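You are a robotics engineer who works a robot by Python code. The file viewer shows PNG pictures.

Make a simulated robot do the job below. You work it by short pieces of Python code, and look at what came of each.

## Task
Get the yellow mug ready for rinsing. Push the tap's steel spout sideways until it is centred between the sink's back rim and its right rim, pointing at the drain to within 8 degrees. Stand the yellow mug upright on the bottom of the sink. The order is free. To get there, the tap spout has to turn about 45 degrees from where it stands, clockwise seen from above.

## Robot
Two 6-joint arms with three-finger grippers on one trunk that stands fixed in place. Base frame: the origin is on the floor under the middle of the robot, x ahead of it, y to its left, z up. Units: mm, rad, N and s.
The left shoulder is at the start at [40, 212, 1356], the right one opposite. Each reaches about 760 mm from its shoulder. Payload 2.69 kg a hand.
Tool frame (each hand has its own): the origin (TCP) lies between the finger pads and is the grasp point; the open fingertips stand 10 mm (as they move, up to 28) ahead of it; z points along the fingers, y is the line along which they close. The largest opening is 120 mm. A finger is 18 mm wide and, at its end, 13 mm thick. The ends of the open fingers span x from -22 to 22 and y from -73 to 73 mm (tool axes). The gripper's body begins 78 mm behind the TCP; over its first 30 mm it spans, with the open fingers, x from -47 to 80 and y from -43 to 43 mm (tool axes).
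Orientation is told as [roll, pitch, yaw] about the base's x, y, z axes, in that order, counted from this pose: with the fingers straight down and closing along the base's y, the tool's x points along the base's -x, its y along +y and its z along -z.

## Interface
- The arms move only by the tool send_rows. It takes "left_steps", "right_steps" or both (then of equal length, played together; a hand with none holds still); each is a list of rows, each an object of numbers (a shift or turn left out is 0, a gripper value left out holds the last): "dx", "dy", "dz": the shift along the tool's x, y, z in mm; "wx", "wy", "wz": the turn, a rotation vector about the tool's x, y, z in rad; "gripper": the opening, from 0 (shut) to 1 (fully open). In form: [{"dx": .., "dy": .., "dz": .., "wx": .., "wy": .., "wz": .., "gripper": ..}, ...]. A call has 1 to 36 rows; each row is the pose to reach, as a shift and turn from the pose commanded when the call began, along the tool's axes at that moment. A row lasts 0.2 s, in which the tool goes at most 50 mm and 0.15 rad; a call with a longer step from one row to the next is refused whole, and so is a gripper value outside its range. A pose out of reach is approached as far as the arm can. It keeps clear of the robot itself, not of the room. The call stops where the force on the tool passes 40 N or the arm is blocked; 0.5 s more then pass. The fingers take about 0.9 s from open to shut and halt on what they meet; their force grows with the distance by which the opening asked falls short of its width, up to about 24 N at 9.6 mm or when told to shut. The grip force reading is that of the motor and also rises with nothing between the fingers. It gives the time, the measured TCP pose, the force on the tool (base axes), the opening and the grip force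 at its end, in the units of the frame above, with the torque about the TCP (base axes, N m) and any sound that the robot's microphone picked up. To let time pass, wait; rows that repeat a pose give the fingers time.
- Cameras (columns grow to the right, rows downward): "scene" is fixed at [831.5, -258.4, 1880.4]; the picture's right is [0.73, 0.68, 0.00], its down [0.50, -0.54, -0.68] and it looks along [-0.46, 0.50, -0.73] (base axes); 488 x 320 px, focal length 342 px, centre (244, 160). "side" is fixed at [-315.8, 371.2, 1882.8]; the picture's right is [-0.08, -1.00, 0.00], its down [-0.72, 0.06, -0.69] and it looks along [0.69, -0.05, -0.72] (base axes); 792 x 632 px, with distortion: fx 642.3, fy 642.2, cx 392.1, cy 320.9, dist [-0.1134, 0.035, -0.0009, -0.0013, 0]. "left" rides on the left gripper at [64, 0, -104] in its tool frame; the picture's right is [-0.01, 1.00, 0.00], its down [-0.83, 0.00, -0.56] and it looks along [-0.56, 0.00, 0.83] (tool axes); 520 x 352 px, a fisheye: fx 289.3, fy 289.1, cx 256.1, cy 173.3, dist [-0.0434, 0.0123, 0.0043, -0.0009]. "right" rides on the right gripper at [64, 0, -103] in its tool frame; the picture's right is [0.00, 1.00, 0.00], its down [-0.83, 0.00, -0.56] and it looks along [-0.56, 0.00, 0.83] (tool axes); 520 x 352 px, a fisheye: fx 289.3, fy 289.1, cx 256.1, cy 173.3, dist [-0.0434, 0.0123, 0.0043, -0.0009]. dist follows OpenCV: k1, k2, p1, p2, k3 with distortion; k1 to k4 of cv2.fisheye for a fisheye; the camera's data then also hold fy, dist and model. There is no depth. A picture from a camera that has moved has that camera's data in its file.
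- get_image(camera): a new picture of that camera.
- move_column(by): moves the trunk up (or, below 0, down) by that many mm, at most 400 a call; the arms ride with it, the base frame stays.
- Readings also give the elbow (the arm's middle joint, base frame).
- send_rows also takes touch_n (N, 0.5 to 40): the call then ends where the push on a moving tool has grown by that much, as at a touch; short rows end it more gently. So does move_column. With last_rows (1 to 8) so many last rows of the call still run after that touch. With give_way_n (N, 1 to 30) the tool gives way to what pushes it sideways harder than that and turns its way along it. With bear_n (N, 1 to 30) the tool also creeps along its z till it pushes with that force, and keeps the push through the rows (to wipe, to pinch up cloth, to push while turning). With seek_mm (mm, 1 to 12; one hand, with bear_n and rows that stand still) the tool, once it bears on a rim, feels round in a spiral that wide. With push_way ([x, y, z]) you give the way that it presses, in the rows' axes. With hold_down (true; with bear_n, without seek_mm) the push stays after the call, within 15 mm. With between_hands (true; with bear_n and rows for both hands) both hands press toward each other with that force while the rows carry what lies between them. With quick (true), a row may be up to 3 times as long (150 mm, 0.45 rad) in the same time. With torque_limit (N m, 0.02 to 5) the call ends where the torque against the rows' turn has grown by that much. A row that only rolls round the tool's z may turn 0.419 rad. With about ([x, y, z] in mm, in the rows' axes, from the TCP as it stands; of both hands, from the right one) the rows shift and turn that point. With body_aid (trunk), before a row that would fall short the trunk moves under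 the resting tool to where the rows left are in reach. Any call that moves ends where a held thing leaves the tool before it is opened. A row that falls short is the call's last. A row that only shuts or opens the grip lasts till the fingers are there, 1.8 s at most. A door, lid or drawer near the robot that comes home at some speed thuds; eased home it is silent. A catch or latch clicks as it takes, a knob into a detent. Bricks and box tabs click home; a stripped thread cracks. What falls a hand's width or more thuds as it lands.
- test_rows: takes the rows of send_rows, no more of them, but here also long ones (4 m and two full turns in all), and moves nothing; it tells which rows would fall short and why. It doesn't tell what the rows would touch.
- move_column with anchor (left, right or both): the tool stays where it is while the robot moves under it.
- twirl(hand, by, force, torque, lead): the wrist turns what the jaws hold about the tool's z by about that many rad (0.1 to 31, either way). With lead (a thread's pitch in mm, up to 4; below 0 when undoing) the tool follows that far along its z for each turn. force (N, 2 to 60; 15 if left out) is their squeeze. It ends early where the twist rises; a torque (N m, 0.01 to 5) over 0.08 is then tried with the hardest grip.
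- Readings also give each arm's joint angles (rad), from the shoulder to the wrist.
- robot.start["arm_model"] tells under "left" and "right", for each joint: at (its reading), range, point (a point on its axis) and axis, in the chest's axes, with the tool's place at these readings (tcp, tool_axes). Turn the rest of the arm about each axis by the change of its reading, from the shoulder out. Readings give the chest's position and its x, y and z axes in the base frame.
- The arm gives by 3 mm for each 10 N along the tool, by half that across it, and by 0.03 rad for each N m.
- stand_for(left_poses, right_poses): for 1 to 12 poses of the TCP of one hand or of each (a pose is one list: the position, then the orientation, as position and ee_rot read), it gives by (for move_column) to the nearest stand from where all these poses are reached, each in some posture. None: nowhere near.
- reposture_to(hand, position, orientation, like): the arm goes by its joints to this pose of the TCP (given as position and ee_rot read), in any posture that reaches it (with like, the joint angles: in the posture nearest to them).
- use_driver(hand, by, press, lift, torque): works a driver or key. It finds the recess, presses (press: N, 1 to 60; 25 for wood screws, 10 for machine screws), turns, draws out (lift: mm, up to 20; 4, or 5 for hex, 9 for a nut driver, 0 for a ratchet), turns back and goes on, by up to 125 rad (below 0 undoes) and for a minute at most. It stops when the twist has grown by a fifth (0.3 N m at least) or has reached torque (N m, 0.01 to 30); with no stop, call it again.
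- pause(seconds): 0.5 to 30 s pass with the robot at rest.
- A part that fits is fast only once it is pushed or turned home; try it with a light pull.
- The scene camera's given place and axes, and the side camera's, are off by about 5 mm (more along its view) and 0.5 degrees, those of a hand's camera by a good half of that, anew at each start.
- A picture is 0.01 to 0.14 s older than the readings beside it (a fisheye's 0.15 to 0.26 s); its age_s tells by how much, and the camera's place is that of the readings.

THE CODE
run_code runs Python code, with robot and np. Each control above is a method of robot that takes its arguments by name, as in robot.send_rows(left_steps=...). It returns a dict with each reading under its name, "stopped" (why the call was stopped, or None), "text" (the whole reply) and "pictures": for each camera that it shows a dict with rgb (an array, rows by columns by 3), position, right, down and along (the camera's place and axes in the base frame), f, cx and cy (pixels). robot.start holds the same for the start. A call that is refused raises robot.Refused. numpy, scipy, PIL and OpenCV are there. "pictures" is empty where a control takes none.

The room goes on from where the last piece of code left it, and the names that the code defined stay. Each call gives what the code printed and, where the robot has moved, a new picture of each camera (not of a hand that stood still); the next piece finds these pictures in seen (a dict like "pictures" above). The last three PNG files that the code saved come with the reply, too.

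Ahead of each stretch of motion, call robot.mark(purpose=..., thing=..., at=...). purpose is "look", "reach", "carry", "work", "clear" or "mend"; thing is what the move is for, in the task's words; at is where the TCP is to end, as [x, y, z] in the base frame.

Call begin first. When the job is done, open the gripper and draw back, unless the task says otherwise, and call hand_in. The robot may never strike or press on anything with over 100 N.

Request:
begin()

```text
The code runs in /workdir/runs/start0.
time: 0.0
left_position: [277.9, 377.2, 1367.2]
left_ee_rot: [-0.001, -0.001, 0.002]
left_wrist_force: [0.4, -0.1, -0.1]
left_wrist_torque: [-0.02, 0.04, -0.01]
left_finger_gap: 120.2
left_finger_force: 0.1
left_joint angles: [0.129, 2.45, 0.0, 1.829, 2.456, -1.499, 0.166]
left_elbow: [36.8, 400.8, 1583.5]
right_position: [553.1, -211.5, 1135.8]
right_ee_rot: [0.0, 0.002, 0.0]
right_wrist_force: [0.2, -0.4, -0.2]
right_wrist_torque: [0.02, -0.04, 0.0]
right_finger_gap: 119.9
right_finger_force: 0.2
right_joint angles: [1.216, 0.0, 0.0, 0.794, 0.0, -2.011, 0.0]
right_elbow: [329.4, -212.7, 1280.2]
trunk travel left (down, up): [-483.0, 14.0]
chest position: [0.5, -0.3, 1357.8]
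chest axes: [[1.0, 0.0, -0.0002], [0.0, 1.0, -0.0001], [0.0002, 0.0001, 1.0]]
at 0 s; pictures: scene, right, left, side
```

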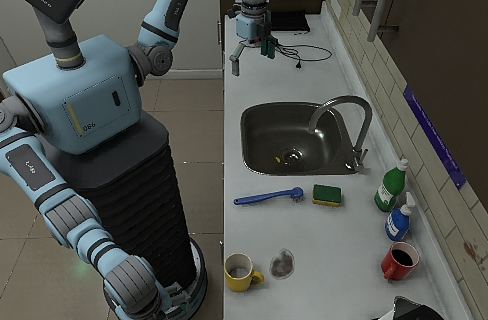

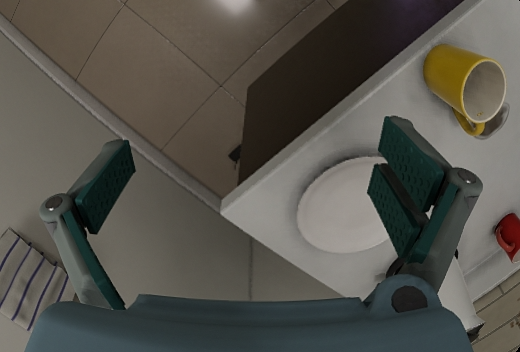

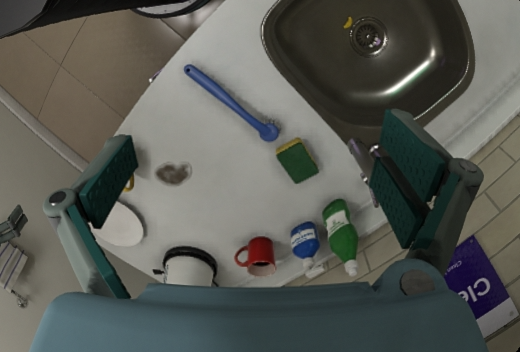

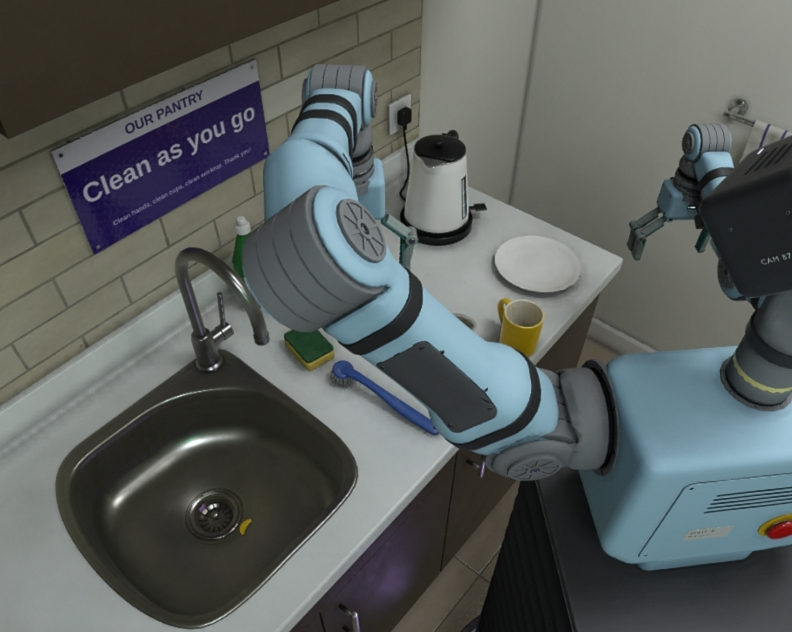

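```python
import numpy as np, cv2
from PIL import Image
s=robot.start
print(s.keys())
for k,v in s['pictures'].items():
    print(k,{a:(b if a!='rgb' else b.shape) for a,b in v.items()})
print(s['arm_model'])
P0=s['pictures']
def up(rgb,name,box=None,k=3):
    im=Image.fromarray(np.asarray(rgb).astype(np.uint8))
    if box: im=im.crop(box)
    im=im.resize((im.width*k,im.height*k),Image.BICUBIC); im.save(name)
up(P0['scene']['rgb'],'scene.png',k=3)
up(P0['side']['rgb'],'side.png',k=2)
up(P0['left']['rgb'],'left.png',k=3)
```

```text
dict_keys(['stopped', 'text', 'time', 'left_position', 'left_ee_rot', 'left_wrist_force', 'left_wrist_torque', 'left_finger_gap', 'left_finger_force', 'left_joint angles', 'left_elbow', 'right_position', 'right_ee_rot', 'right_wrist_force', 'right_wrist_torque', 'right_finger_gap', 'right_finger_force', 'right_joint angles', 'right_elbow', 'trunk travel left (down, up)', 'chest position', 'chest axes', 'pictures', 'arm_model'])
scene {'position': array([ 831.5, -258.4, 1880.4]), 'right': array([0.7324, 0.6809, 0.    ]), 'down': array([ 0.4988, -0.5365, -0.6808]), 'along': array([-0.4635,  0.4986, -0.7325]), 'f': 341.5, 'cx': 244.0, 'cy': 160.0, 'age_s': 0.109, 'rgb': (320, 488, 3)}
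right {'position': array([ 490.1, -212. , 1240.3]), 'right': array([-0.0023,  1.    ,  0.0014]), 'down': array([0.8321, 0.001 , 0.5546]), 'along': array([ 0.5546,  0.0025, -0.8322]), 'f': 289.3, 'cx': 256.1, 'cy': 173.3, 'fy': 289.1, 'dist': array([-0.0434,  0.0123,  0.0043, -0.0009]), 'model': 'fisheye', 'age_s': 0.24, 'rgb': (352, 520, 3)}
left {'position': array([ 214.5,  377.8, 1471.9]), 'right': array([0.0039, 1.    , 0.001 ]), 'down': array([ 0.8317, -0.0038,  0.5552]), 'along': array([ 0.5552, -0.0013, -0.8317]), 'f': 289.3, 'cx': 256.1, 'cy': 173.3, 'fy': 289.1, 'dist': array([-0.0434,  0.0123,  0.0043, -0.0009]), 'model': 'fisheye', 'age_s': 0.256, 'rgb': (352, 520, 3)}
side {'position': array([-315.8,  371.2, 1882.8]), 'right': array([-0.0776, -0.997 ,  0.    ]), 'down': array([-0.7172,  0.0558, -0.6946]), 'along': array([ 0.6925, -0.0539, -0.7194]), 'f': 642.3, 'cx': 392.1, 'cy': 320.9, 'fy': 642.2, 'dist': array([-0.1134,  0.035 , -0.0009, -0.0013,  0.    ]), 'model': 'radial', 'age_s': 0.098, 'rgb': (632, 792, 3)}
{'left': {'at': [0.12881, 2.45097, 0.0, 1.8298, 2.45533, -1.49906, 0.16546], 'range': [[-1.15192, 2.96706], [-0.40143, 2.56563], [0.0, 0.0], [0.03491, 2.51327], [-2.86234, 2.86234], [-2.00713, 2.00713], [-3.00197, 3.00197]], 'point': [[39.8, 147.2, 0.1], [39.8, 211.9, 0.1], [31.0, 267.9, 67.4], [38.2, 398.6, 227.8], [117.8, 403.2, 243.7], [277.6, 376.7, 232.1], [277.6, 376.7, 177.1]], 'axis': [[0.0, -1.0, -0.0001], [0.9917, 0.0, 0.1287], [0.0, 0.0, 0.0], [0.082, 0.7709, -0.6317], [-0.984, 0.1631, 0.0714], [-0.1636, -0.9865, -0.0005], [-0.0004, -0.0005, 1.0]], 'slides': [False, False, False, False, False, False, False], 'tcp': [277.7, 376.8, 11.7], 'tool_axes': [[-1.0, -0.0012, -0.0004], [-0.0012, 1.0, 0.0005], [0.0004, 0.0005, -1.0]]}, 'right': {'at':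 [1.21597, 0.00017, 0.0, 0.79325, 0.00035, -2.0101, 0.0007], 'range': [[-1.15192, 2.96706], [-0.40143, 2.56563], [0.0, 0.0], [0.03491, 2.51327], [-2.86234, 2.86234], [-2.00713, 2.00713], [-3.00197, 3.00197]], 'point': [[39.8, -147.6, 0.1], [39.8, -212.2, 0.1], [122.2, -212.3, -30.5], [324.3, -212.3, -75.7], [405.3, -212.3, -68.4], [552.3, -212.3, 0.6], [552.3, -212.3, -54.4]], 'axis': [[0.0, -1.0, -0.0001], [-0.3473, 0.0001, -0.9378], [0.0, 0.0, 0.0], [-0.0001, -1.0, -0.0001], [0.9053, -0.0001, 0.4247], [0.0, -1.0, -0.0004], [-0.0006, 0.0004, -1.0]], 'slides': [False, False, False, False, False, False, False], 'tcp': [552.2, -212.2, -219.8], 'tool_axes': [[-1.0, 0.0006, 0.0006], [0.0006, 1.0, 0.0004], [-0.0006, 0.0004, -1.0]]}}
at 0 s; pictures: scene.png, side.png, left.png
```

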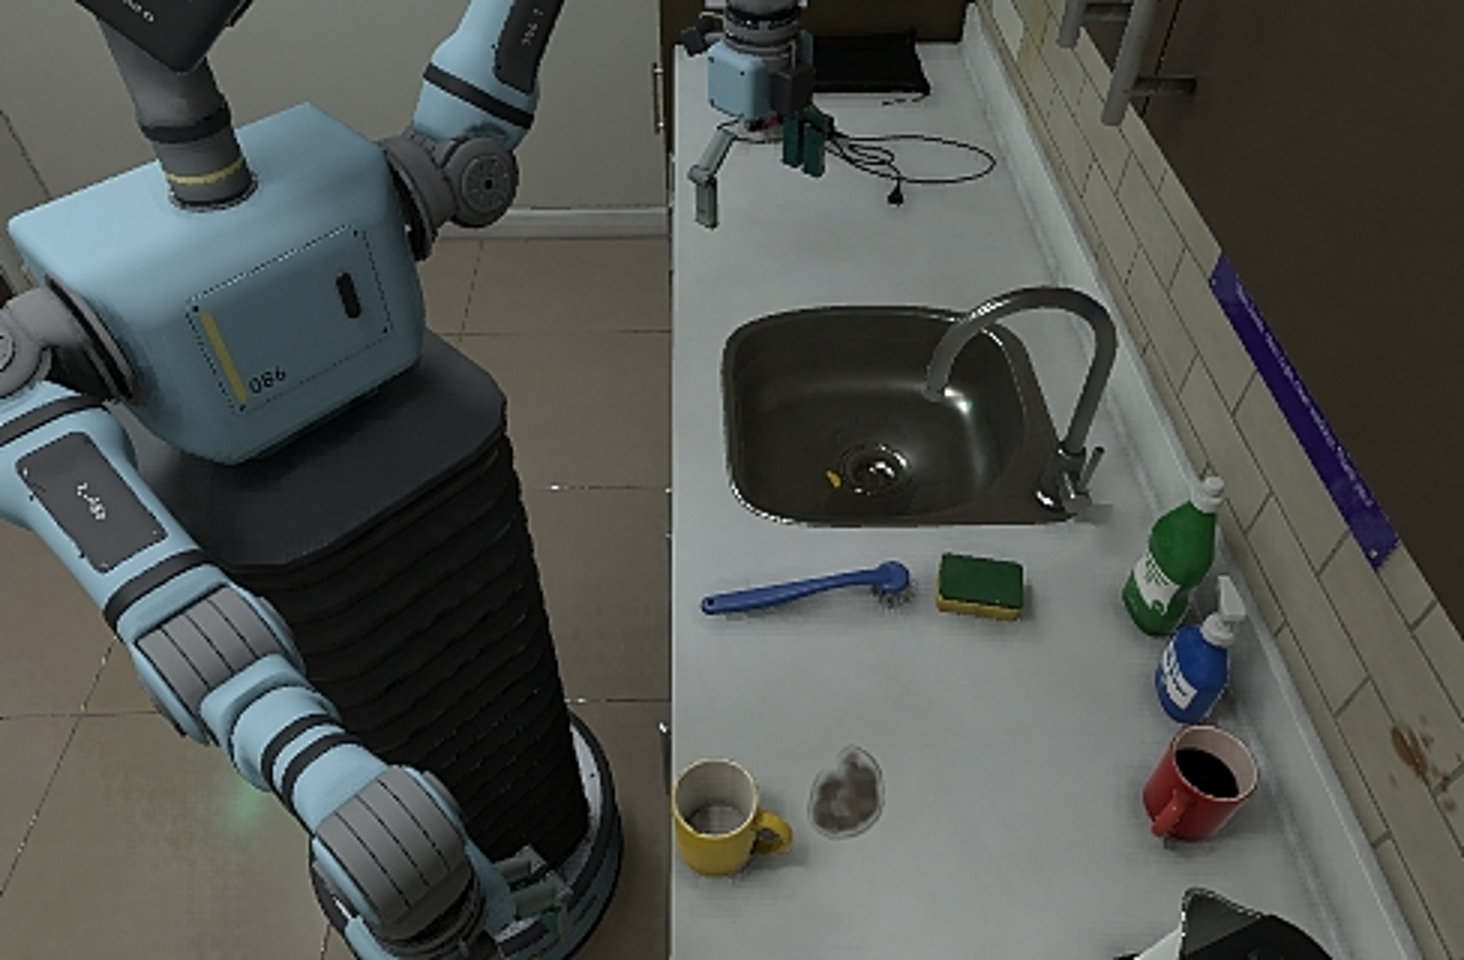

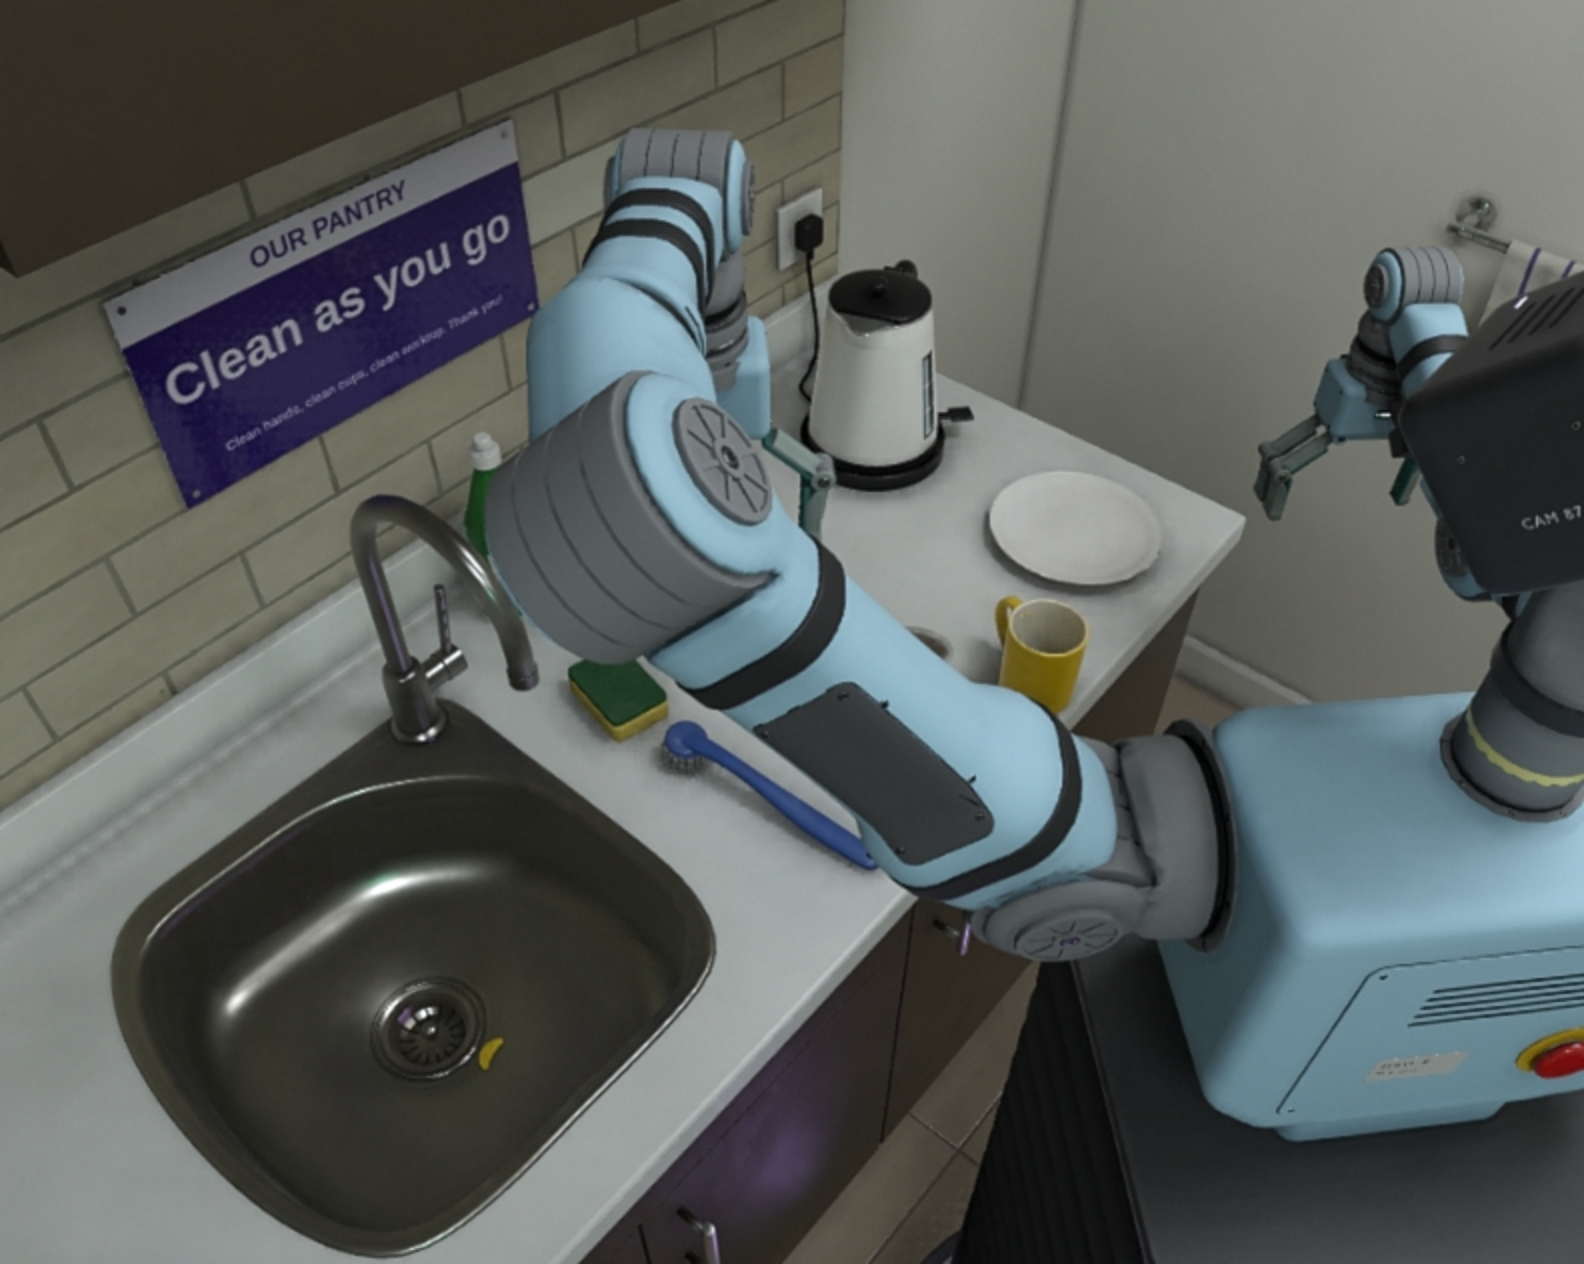

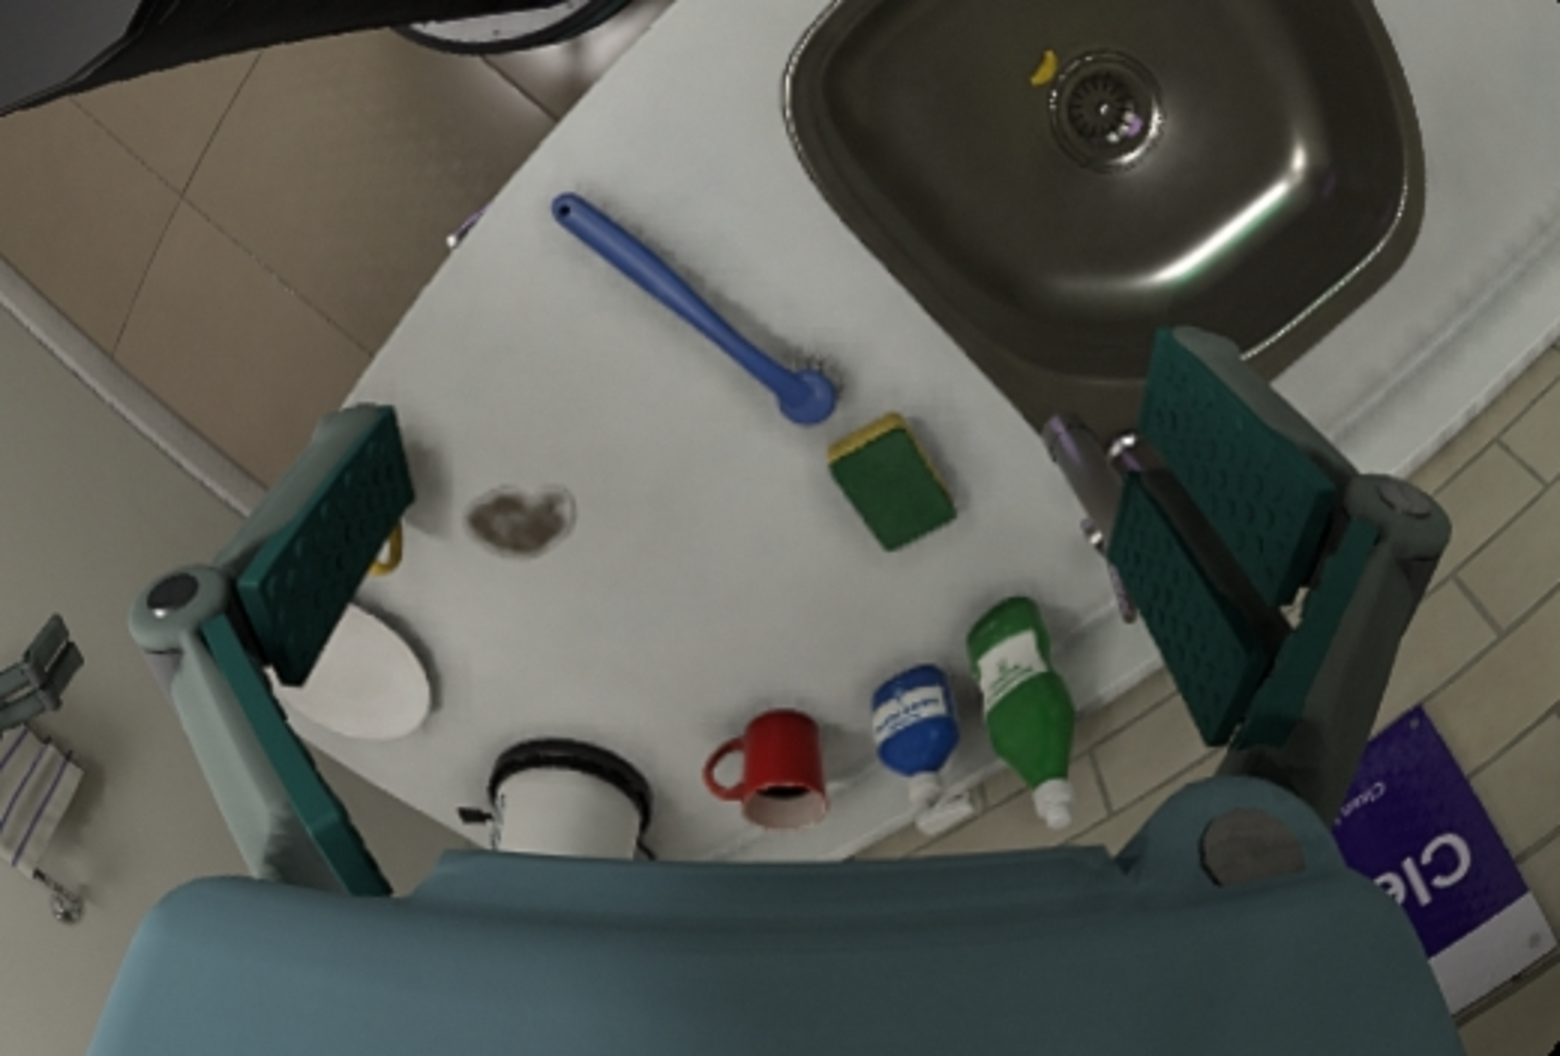

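```python
def Rcam(c): return np.array([c['right'],c['down'],c['along']],float)
def Kc(c): return np.array([[c['f'],0,c['cx']],[0,c.get('fy',c['f']),c['cy']],[0,0,1.]])
def ray(c,uv):
    p=np.array([[uv]],float); m=c.get('model')
    if m=='fisheye': n=cv2.fisheye.undistortPoints(p,Kc(c),np.array(c['dist'],float))[0,0]
    elif m: n=cv2.undistortPointsIter(p,Kc(c),np.array(c['dist'],float),None,None,(3,100,1e-9))[0,0]
    else: n=(np.array(uv,float)-[c['cx'],c['cy']])/c['f']
    d=Rcam(c).T@np.array([n[0],n[1],1.]); return np.array(c['position'],float),d/np.linalg.norm(d)
def proj(c,X):
    X=np.atleast_2d(np.array(X,float)); q=(X-c['position'])@Rcam(c).T; m=c.get('model')
    if m=='fisheye':
        r=np.hypot(q[:,0],q[:,1]); th=np.arctan2(r,q[:,2]); k=c['dist']
        td=th*(1+k[0]*th**2+k[1]*th**4+k[2]*th**6+k[3]*th**8); n=q[:,:2]*(td/np.maximum(r,1e-9))[:,None]
    else:
        n=q[:,:2]/q[:,2:]
        if m:
            k1,k2,p1,p2,k3=c['dist']; x,y=n.T; r2=x*x+y*y; g=1+k1*r2+k2*r2**2+k3*r2**3
            n=np.c_[x*g+2*p1*x*y+p2*(r2+2*x*x), y*g+p1*(r2+2*y*y)+2*p2*x*y]
    return n*[c['f'],c.get('fy',c['f'])]+[c['cx'],c['cy']]
def tri(obs):
    A=np.zeros((3,3));b=np.zeros(3);rs=[ray(c,uv) for c,uv in obs]
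    for o,d in rs:
        M=np.eye(3)-np.outer(d,d);A+=M;b+=M@o
    X=np.linalg.solve(A,b)
    return X,[round(float(np.linalg.norm(np.cross(X-o,d))),1) for o,d in rs]
def onz(c,uv,z):
    o,d=ray(c,uv); return o+d*(z-o[2])/d[2]
from PIL import ImageDraw
def crop(c,box,k,name=None,grid=10,pts=None,gain=1.0):
    a=np.clip(np.asarray(c['rgb']).astype(float)*gain,0,255).astype(np.uint8)
    im=Image.fromarray(a).crop(box); im=im.resize((im.width*k,im.height*k),Image.BICUBIC)
    d=ImageDraw.Draw(im)
    if grid:
        for x in range(-(-box[0]//grid)*grid,box[2],grid):
            X=(x-box[0]+.5)*k; d.line([X,0,X,8],fill=(255,255,0)); d.text((X+2,8),str(x),fill=(255,255,0))
        for y in range(-(-box[1]//grid)*grid,box[3],grid):
            Y=(y-box[1]+.5)*k; d.line([0,Y,8,Y],fill=(255,255,0)); d.text((10,Y-4),str(y),fill=(255,255,0))
    if pts is not None:
        for col,pp in pts:
            for u,v in pp:
                X=(u-box[0]+.5)*k;Y=(v-box[1]+.5)*k; d.ellipse([X-1.5,Y-1.5,X+1.5,Y+1.5],fill=col)
    if name: im.save(name)
    return im
crop(P0['scene'],(230,85,390,215),8,'a.png',gain=1.3)
crop(P0['side'],(150,230,350,400),7,'b.png',gain=1.3)
ims=[crop(P0['scene'],(210,240,300,310),7),crop(P0['side'],(480,285,570,370),6),crop(P0['right'],(410,30,520,150),5)]
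W=sum(i.width for i in ims);H=max(i.height for i in ims);M=Image.new('RGB',(W,H));x=0
for i in ims: M.paste(i,(x,0));x+=i.width
M.save('c.png')
```

```text
at 0 s; pictures: a.png, b.png, c.png
```

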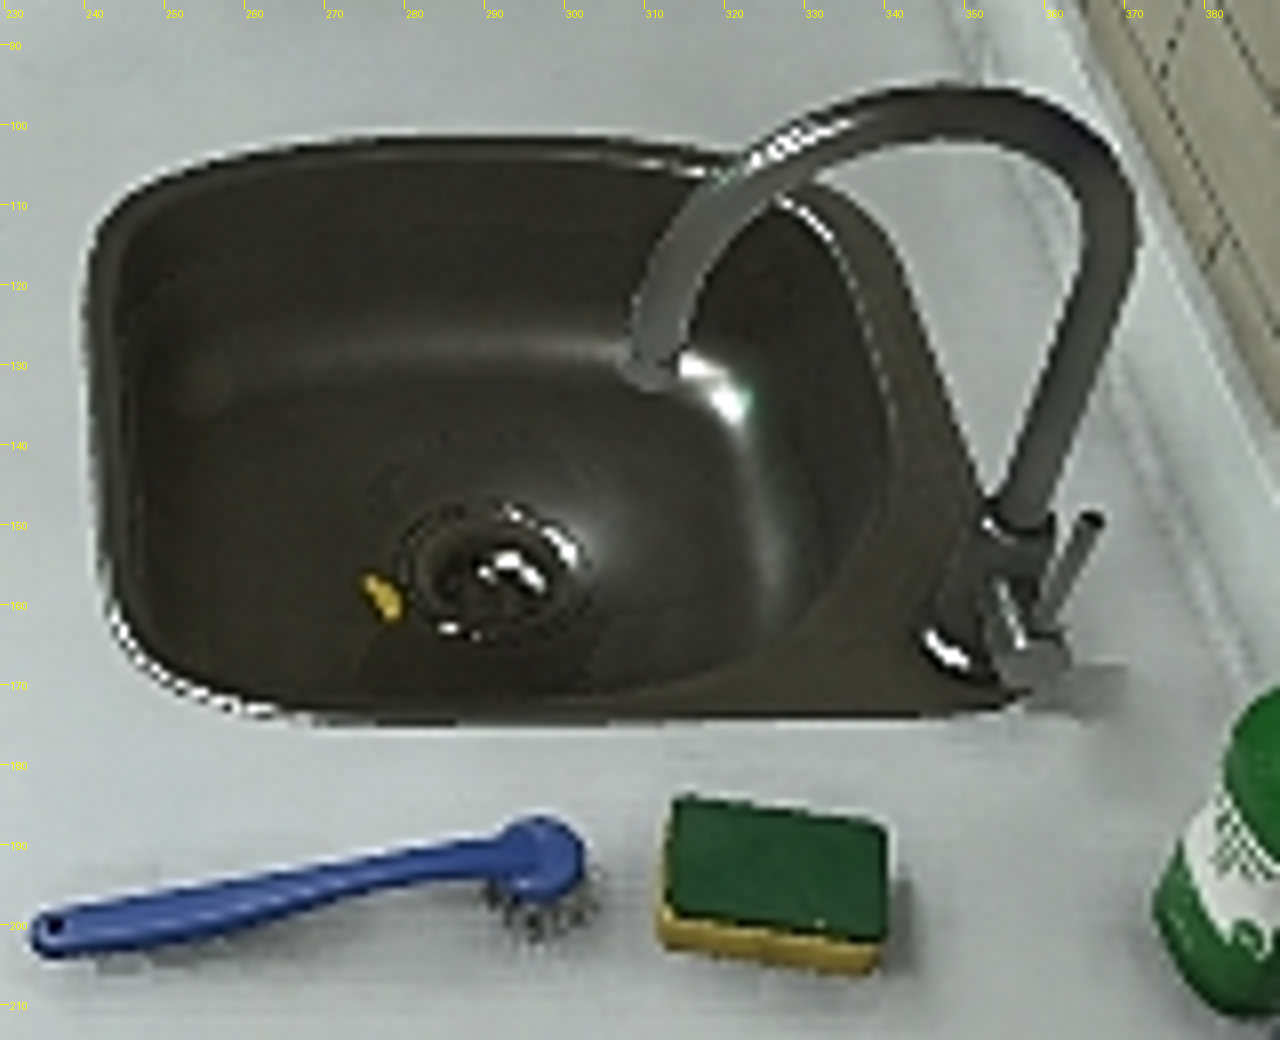

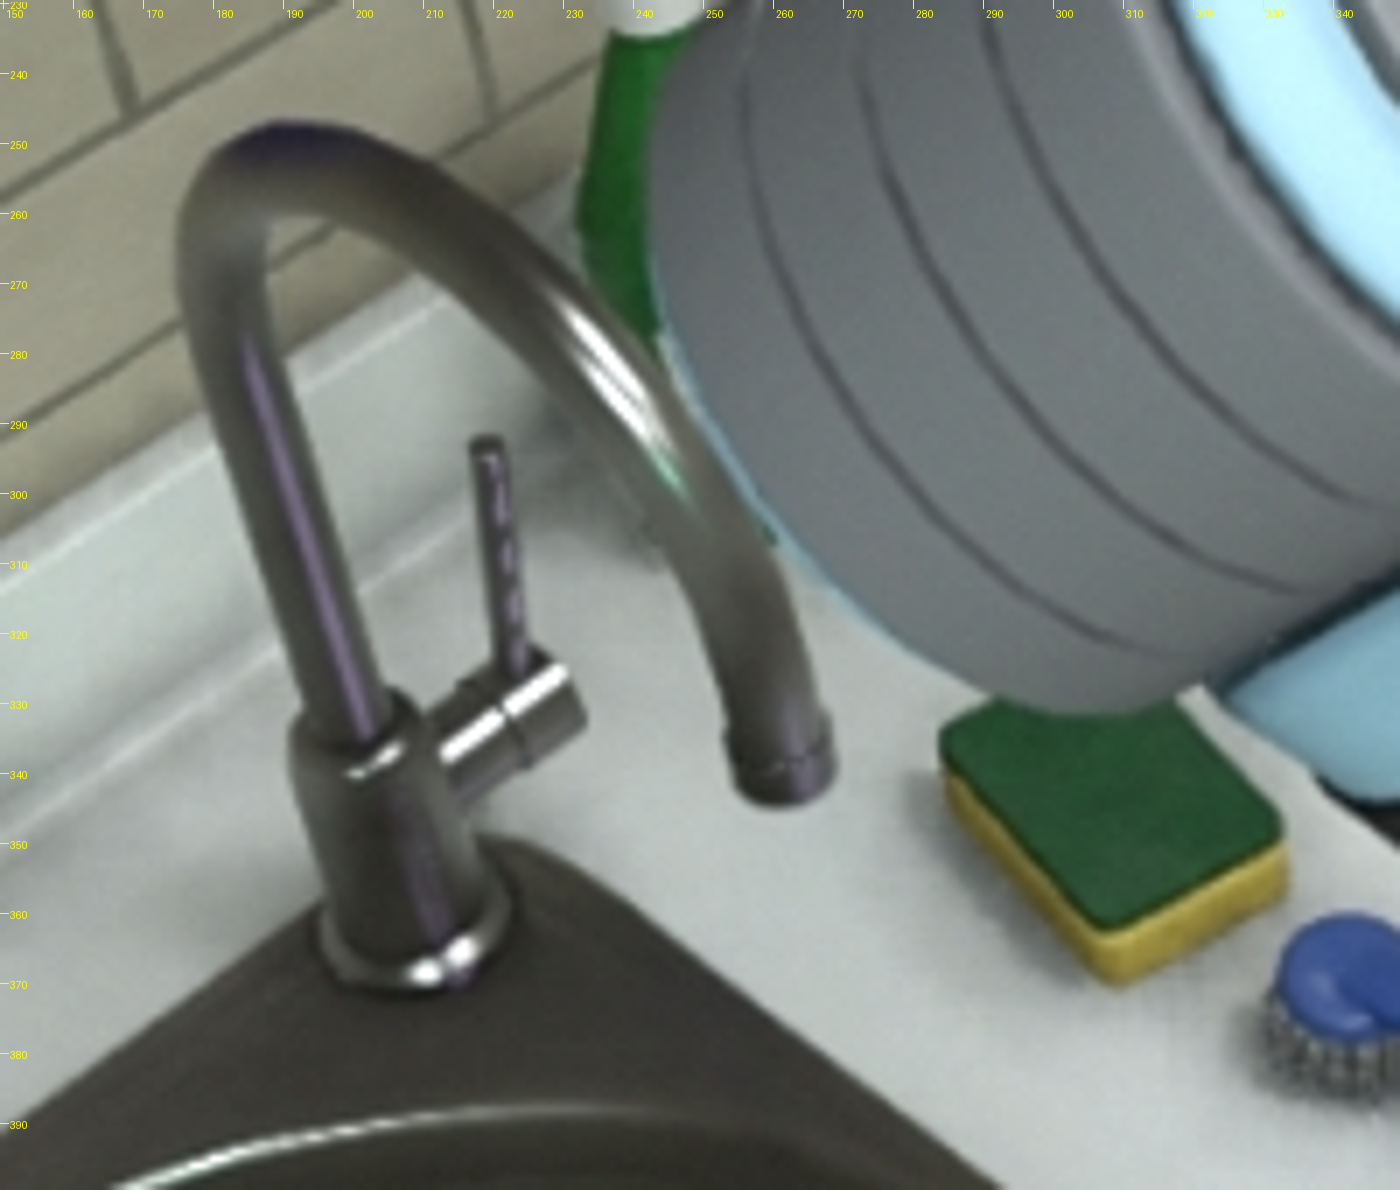

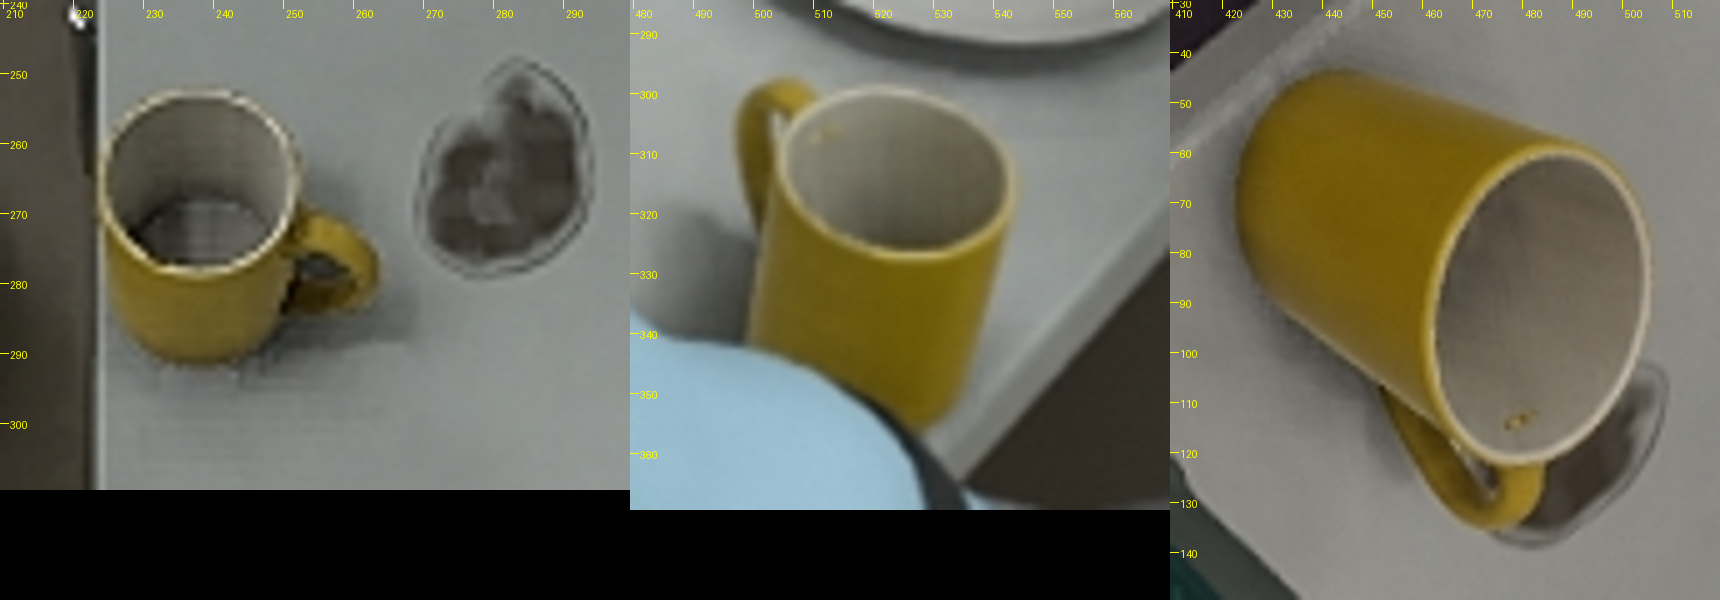

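```python
sc,sd,L,Rr=P0['scene'],P0['side'],P0['left'],P0['right']
np.set_printoptions(precision=1,suppress=True)
print('mug rim',tri([(sc,(237.6,265.4)),(sd,(523.7,313.2)),(Rr,(483.7,90.5))]))
print('mug rim sc/sd',tri([(sc,(237.6,265.4)),(sd,(523.7,313.2))]))
print('drain',tri([(sc,(291.7,156.3)),(sd,(215.2,515.3)),(L,(367.5,36))]))
print('drain2',tri([(sc,(291.7,156.3)),(sd,(215.2,515.3))]))
print('nozzle',tri([(sc,(310.5,131)),(sd,(261.5,340))]))
print('lever top',tri([(sc,(365.8,149.2)),(sd,(219,293))]))
print('tap top of body',tri([(sc,(356.5,149.3)),(sd,(199.5,333))]))
print('tap base',tri([(sc,(350.5,164)),(sd,(208.7,361))]))
print('brush hole',tri([(sc,(236.2,200.3)),(L,(187.7,69.7))]))
print('brush head',tri([(sc,(297,191)),(L,(269,132.5)),(sd,(342,368))]))
print('sponge c',tri([(sc,(312.5,198.7)),(L,(297,138.5)),(sd,(307.5,361.5))]))
print('peel',tri([(sc,(277.3,159)),(L,(348,22.5)),(sd,(245,526))]))
print('stain',tri([(sc,(281.5,264)),(L,(173.5,173))]))
print('green top',tri([(sc,(403.5,160.5)),(L,(352,272)),(sd,(242,219))]))
crop(sd,(40,370,380,632),4,'a.png',grid=20,gain=1.6)
crop(L,(250,0,490,220),6,'b.png',grid=20,gain=1.5)
```

```text
mug rim (array([536.2,  43. , 997.7]), [7.4, 4.6, 6.2])
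mug rim sc/sd (array([ 531.7,   44.8, 1000.4]), [4.6, 4.6])
drain (array([271.7, 658.1, 770.9]), [1.1, 2.4, 3.0])
drain2 (array([270.7, 659.7, 770.9]), [0.7, 0.7])
nozzle (array([ 410.5,  529.6, 1097.9]), [2.4, 2.4])
lever top (array([ 578.3,  627. , 1053.4]), [2.4, 2.4])
tap top of body (array([534.9, 670.6, 991.7]), [3.5, 3.5])
tap base (array([532.5, 668.7, 911.7]), [4.2, 4.2])
brush hole (array([335.5, 240.8, 918.5]), [3.6, 3.6])
brush head (array([471.3, 403.3, 939.5]), [3.1, 1.2, 3.6])
sponge c (array([516.2, 465.3, 890.7]), [18.5, 8.8, 19.7])
peel (array([241.1, 597.8, 780.2]), [3.6, 2.8, 2.4])
stain (array([592.2, 172.1, 899.6]), [3.3, 3.3])
green top (array([ 707.2,  583.3, 1123.2]), [0.4, 4.9, 4.8])
at 0 s; pictures: a.png, b.png
```

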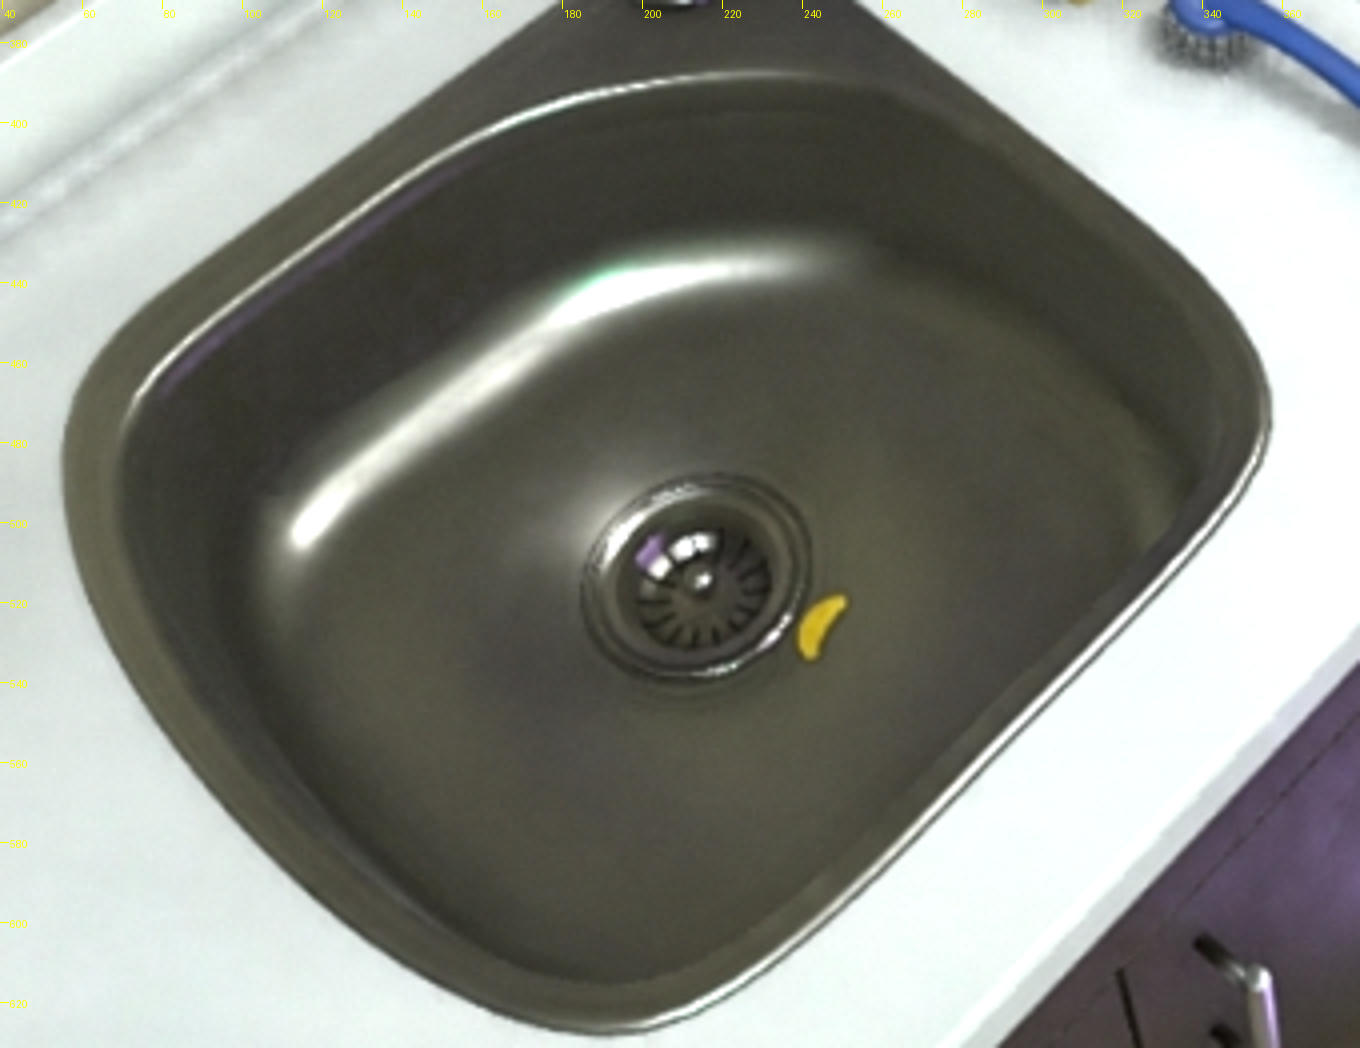

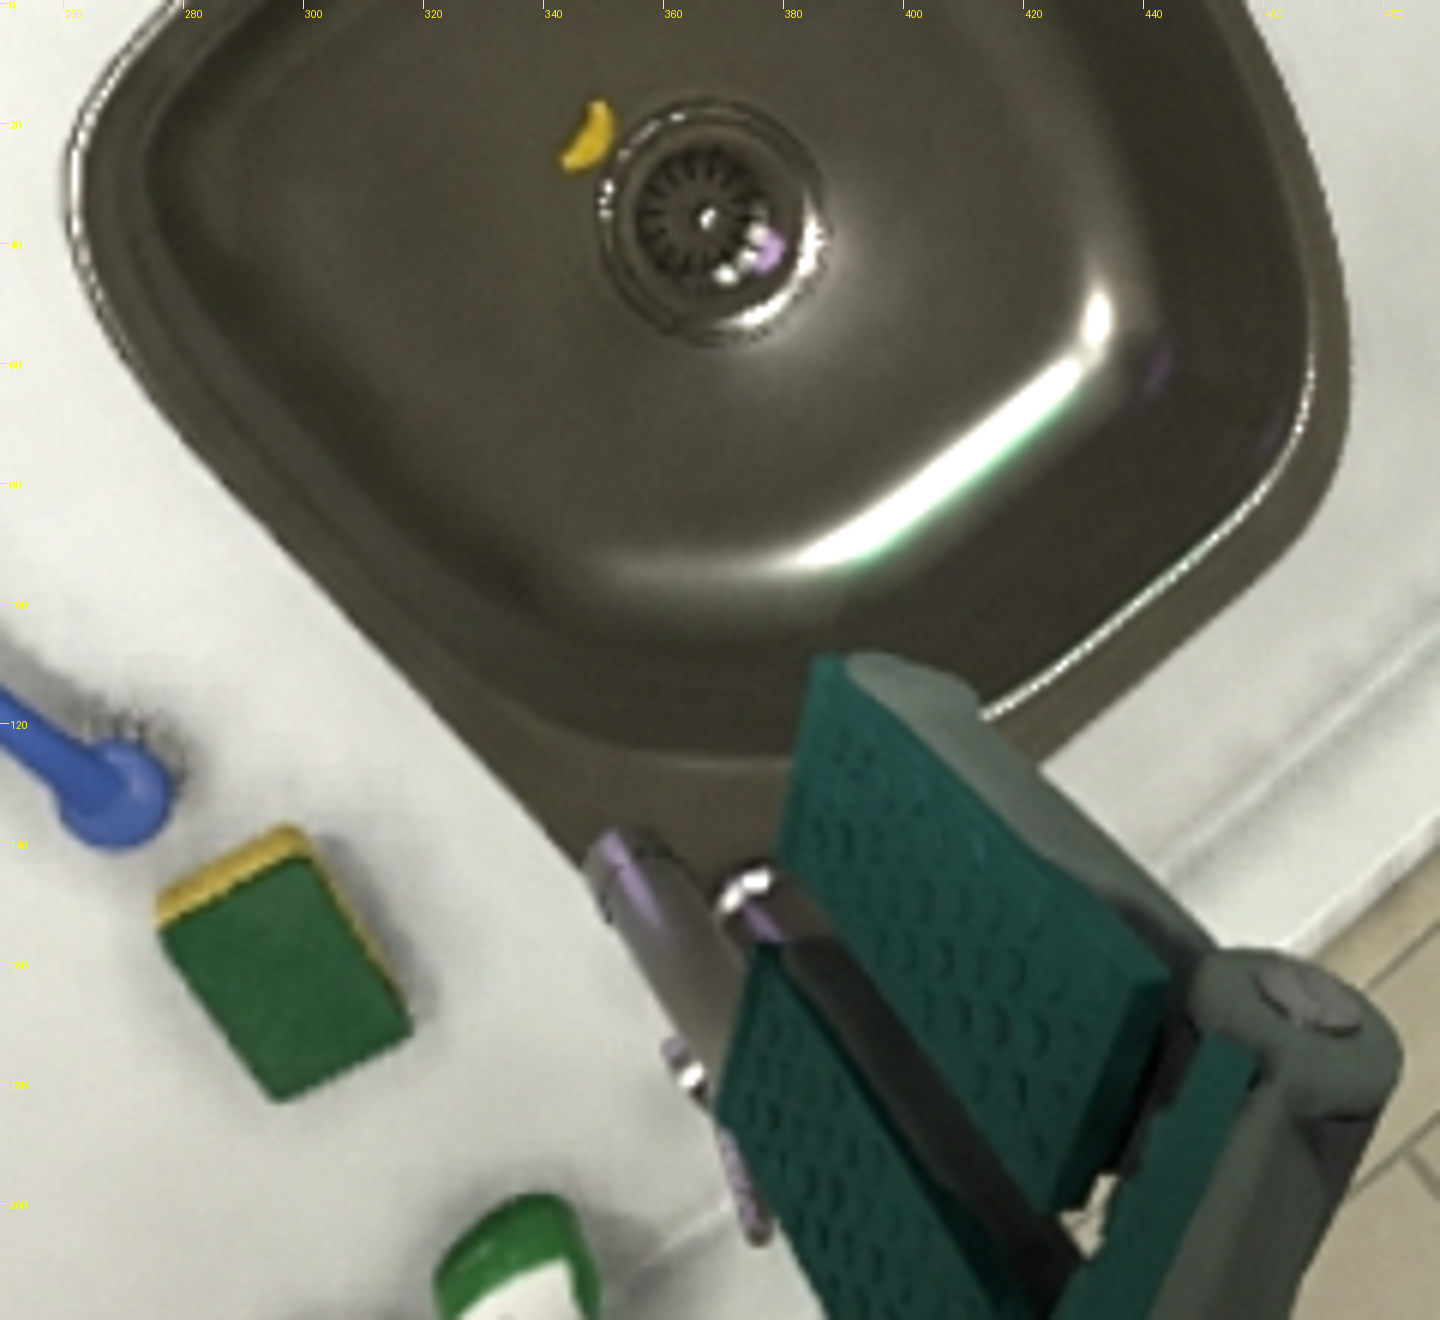

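```python
ims=[crop(sc,(320,0,488,210),5,gain=1.8),crop(sd,(0,0,330,260),3,grid=20,gain=1.8)]
def hcat(ims,name):
    W=sum(i.width for i in ims);H=max(i.height for i in ims);M=Image.new('RGB',(W,H));x=0
    for i in ims: M.paste(i,(x,0));x+=i.width
    M.save(name)
hcat(ims,'a.png')
def topview(c,z,x0=0,x1=1000,y0=-300,y1=1000,res=1.5,gain=1.3):
    xs=np.arange(x1,x0,-res);ys=np.arange(y1,y0,-res)
    X,Y=np.meshgrid(xs,ys,indexing='ij'); P=np.c_[X.ravel(),Y.ravel(),np.full(X.size,z)]
    uv=proj(c,P).reshape(*X.shape,2).astype(np.float32)
    a=cv2.remap(np.asarray(c['rgb']),uv[...,0],uv[...,1],cv2.INTER_CUBIC)
    im=Image.fromarray(np.clip(a*gain,0,255).astype(np.uint8)); d=ImageDraw.Draw(im)
    for x in range(-(-x0//100)*100,x1,100):
        d.line([0,(x1-x)/res,im.width,(x1-x)/res],fill=(255,255,0)); d.text((2,(x1-x)/res),'x%d'%x,fill=(255,0,0))
    for y in range(-(-y0//100)*100,y1,100):
        d.line([(y1-y)/res,0,(y1-y)/res,im.height],fill=(255,255,0)); d.text(((y1-y)/res+2,2),'y%d'%y,fill=(255,0,0))
    return im
hcat([topview(sc,905),topview(sd,905)],'b.png')
hcat([topview(L,905),topview(Rr,905)],'c.png')
```

```text
at 0 s; pictures: a.png, b.png, c.png
```

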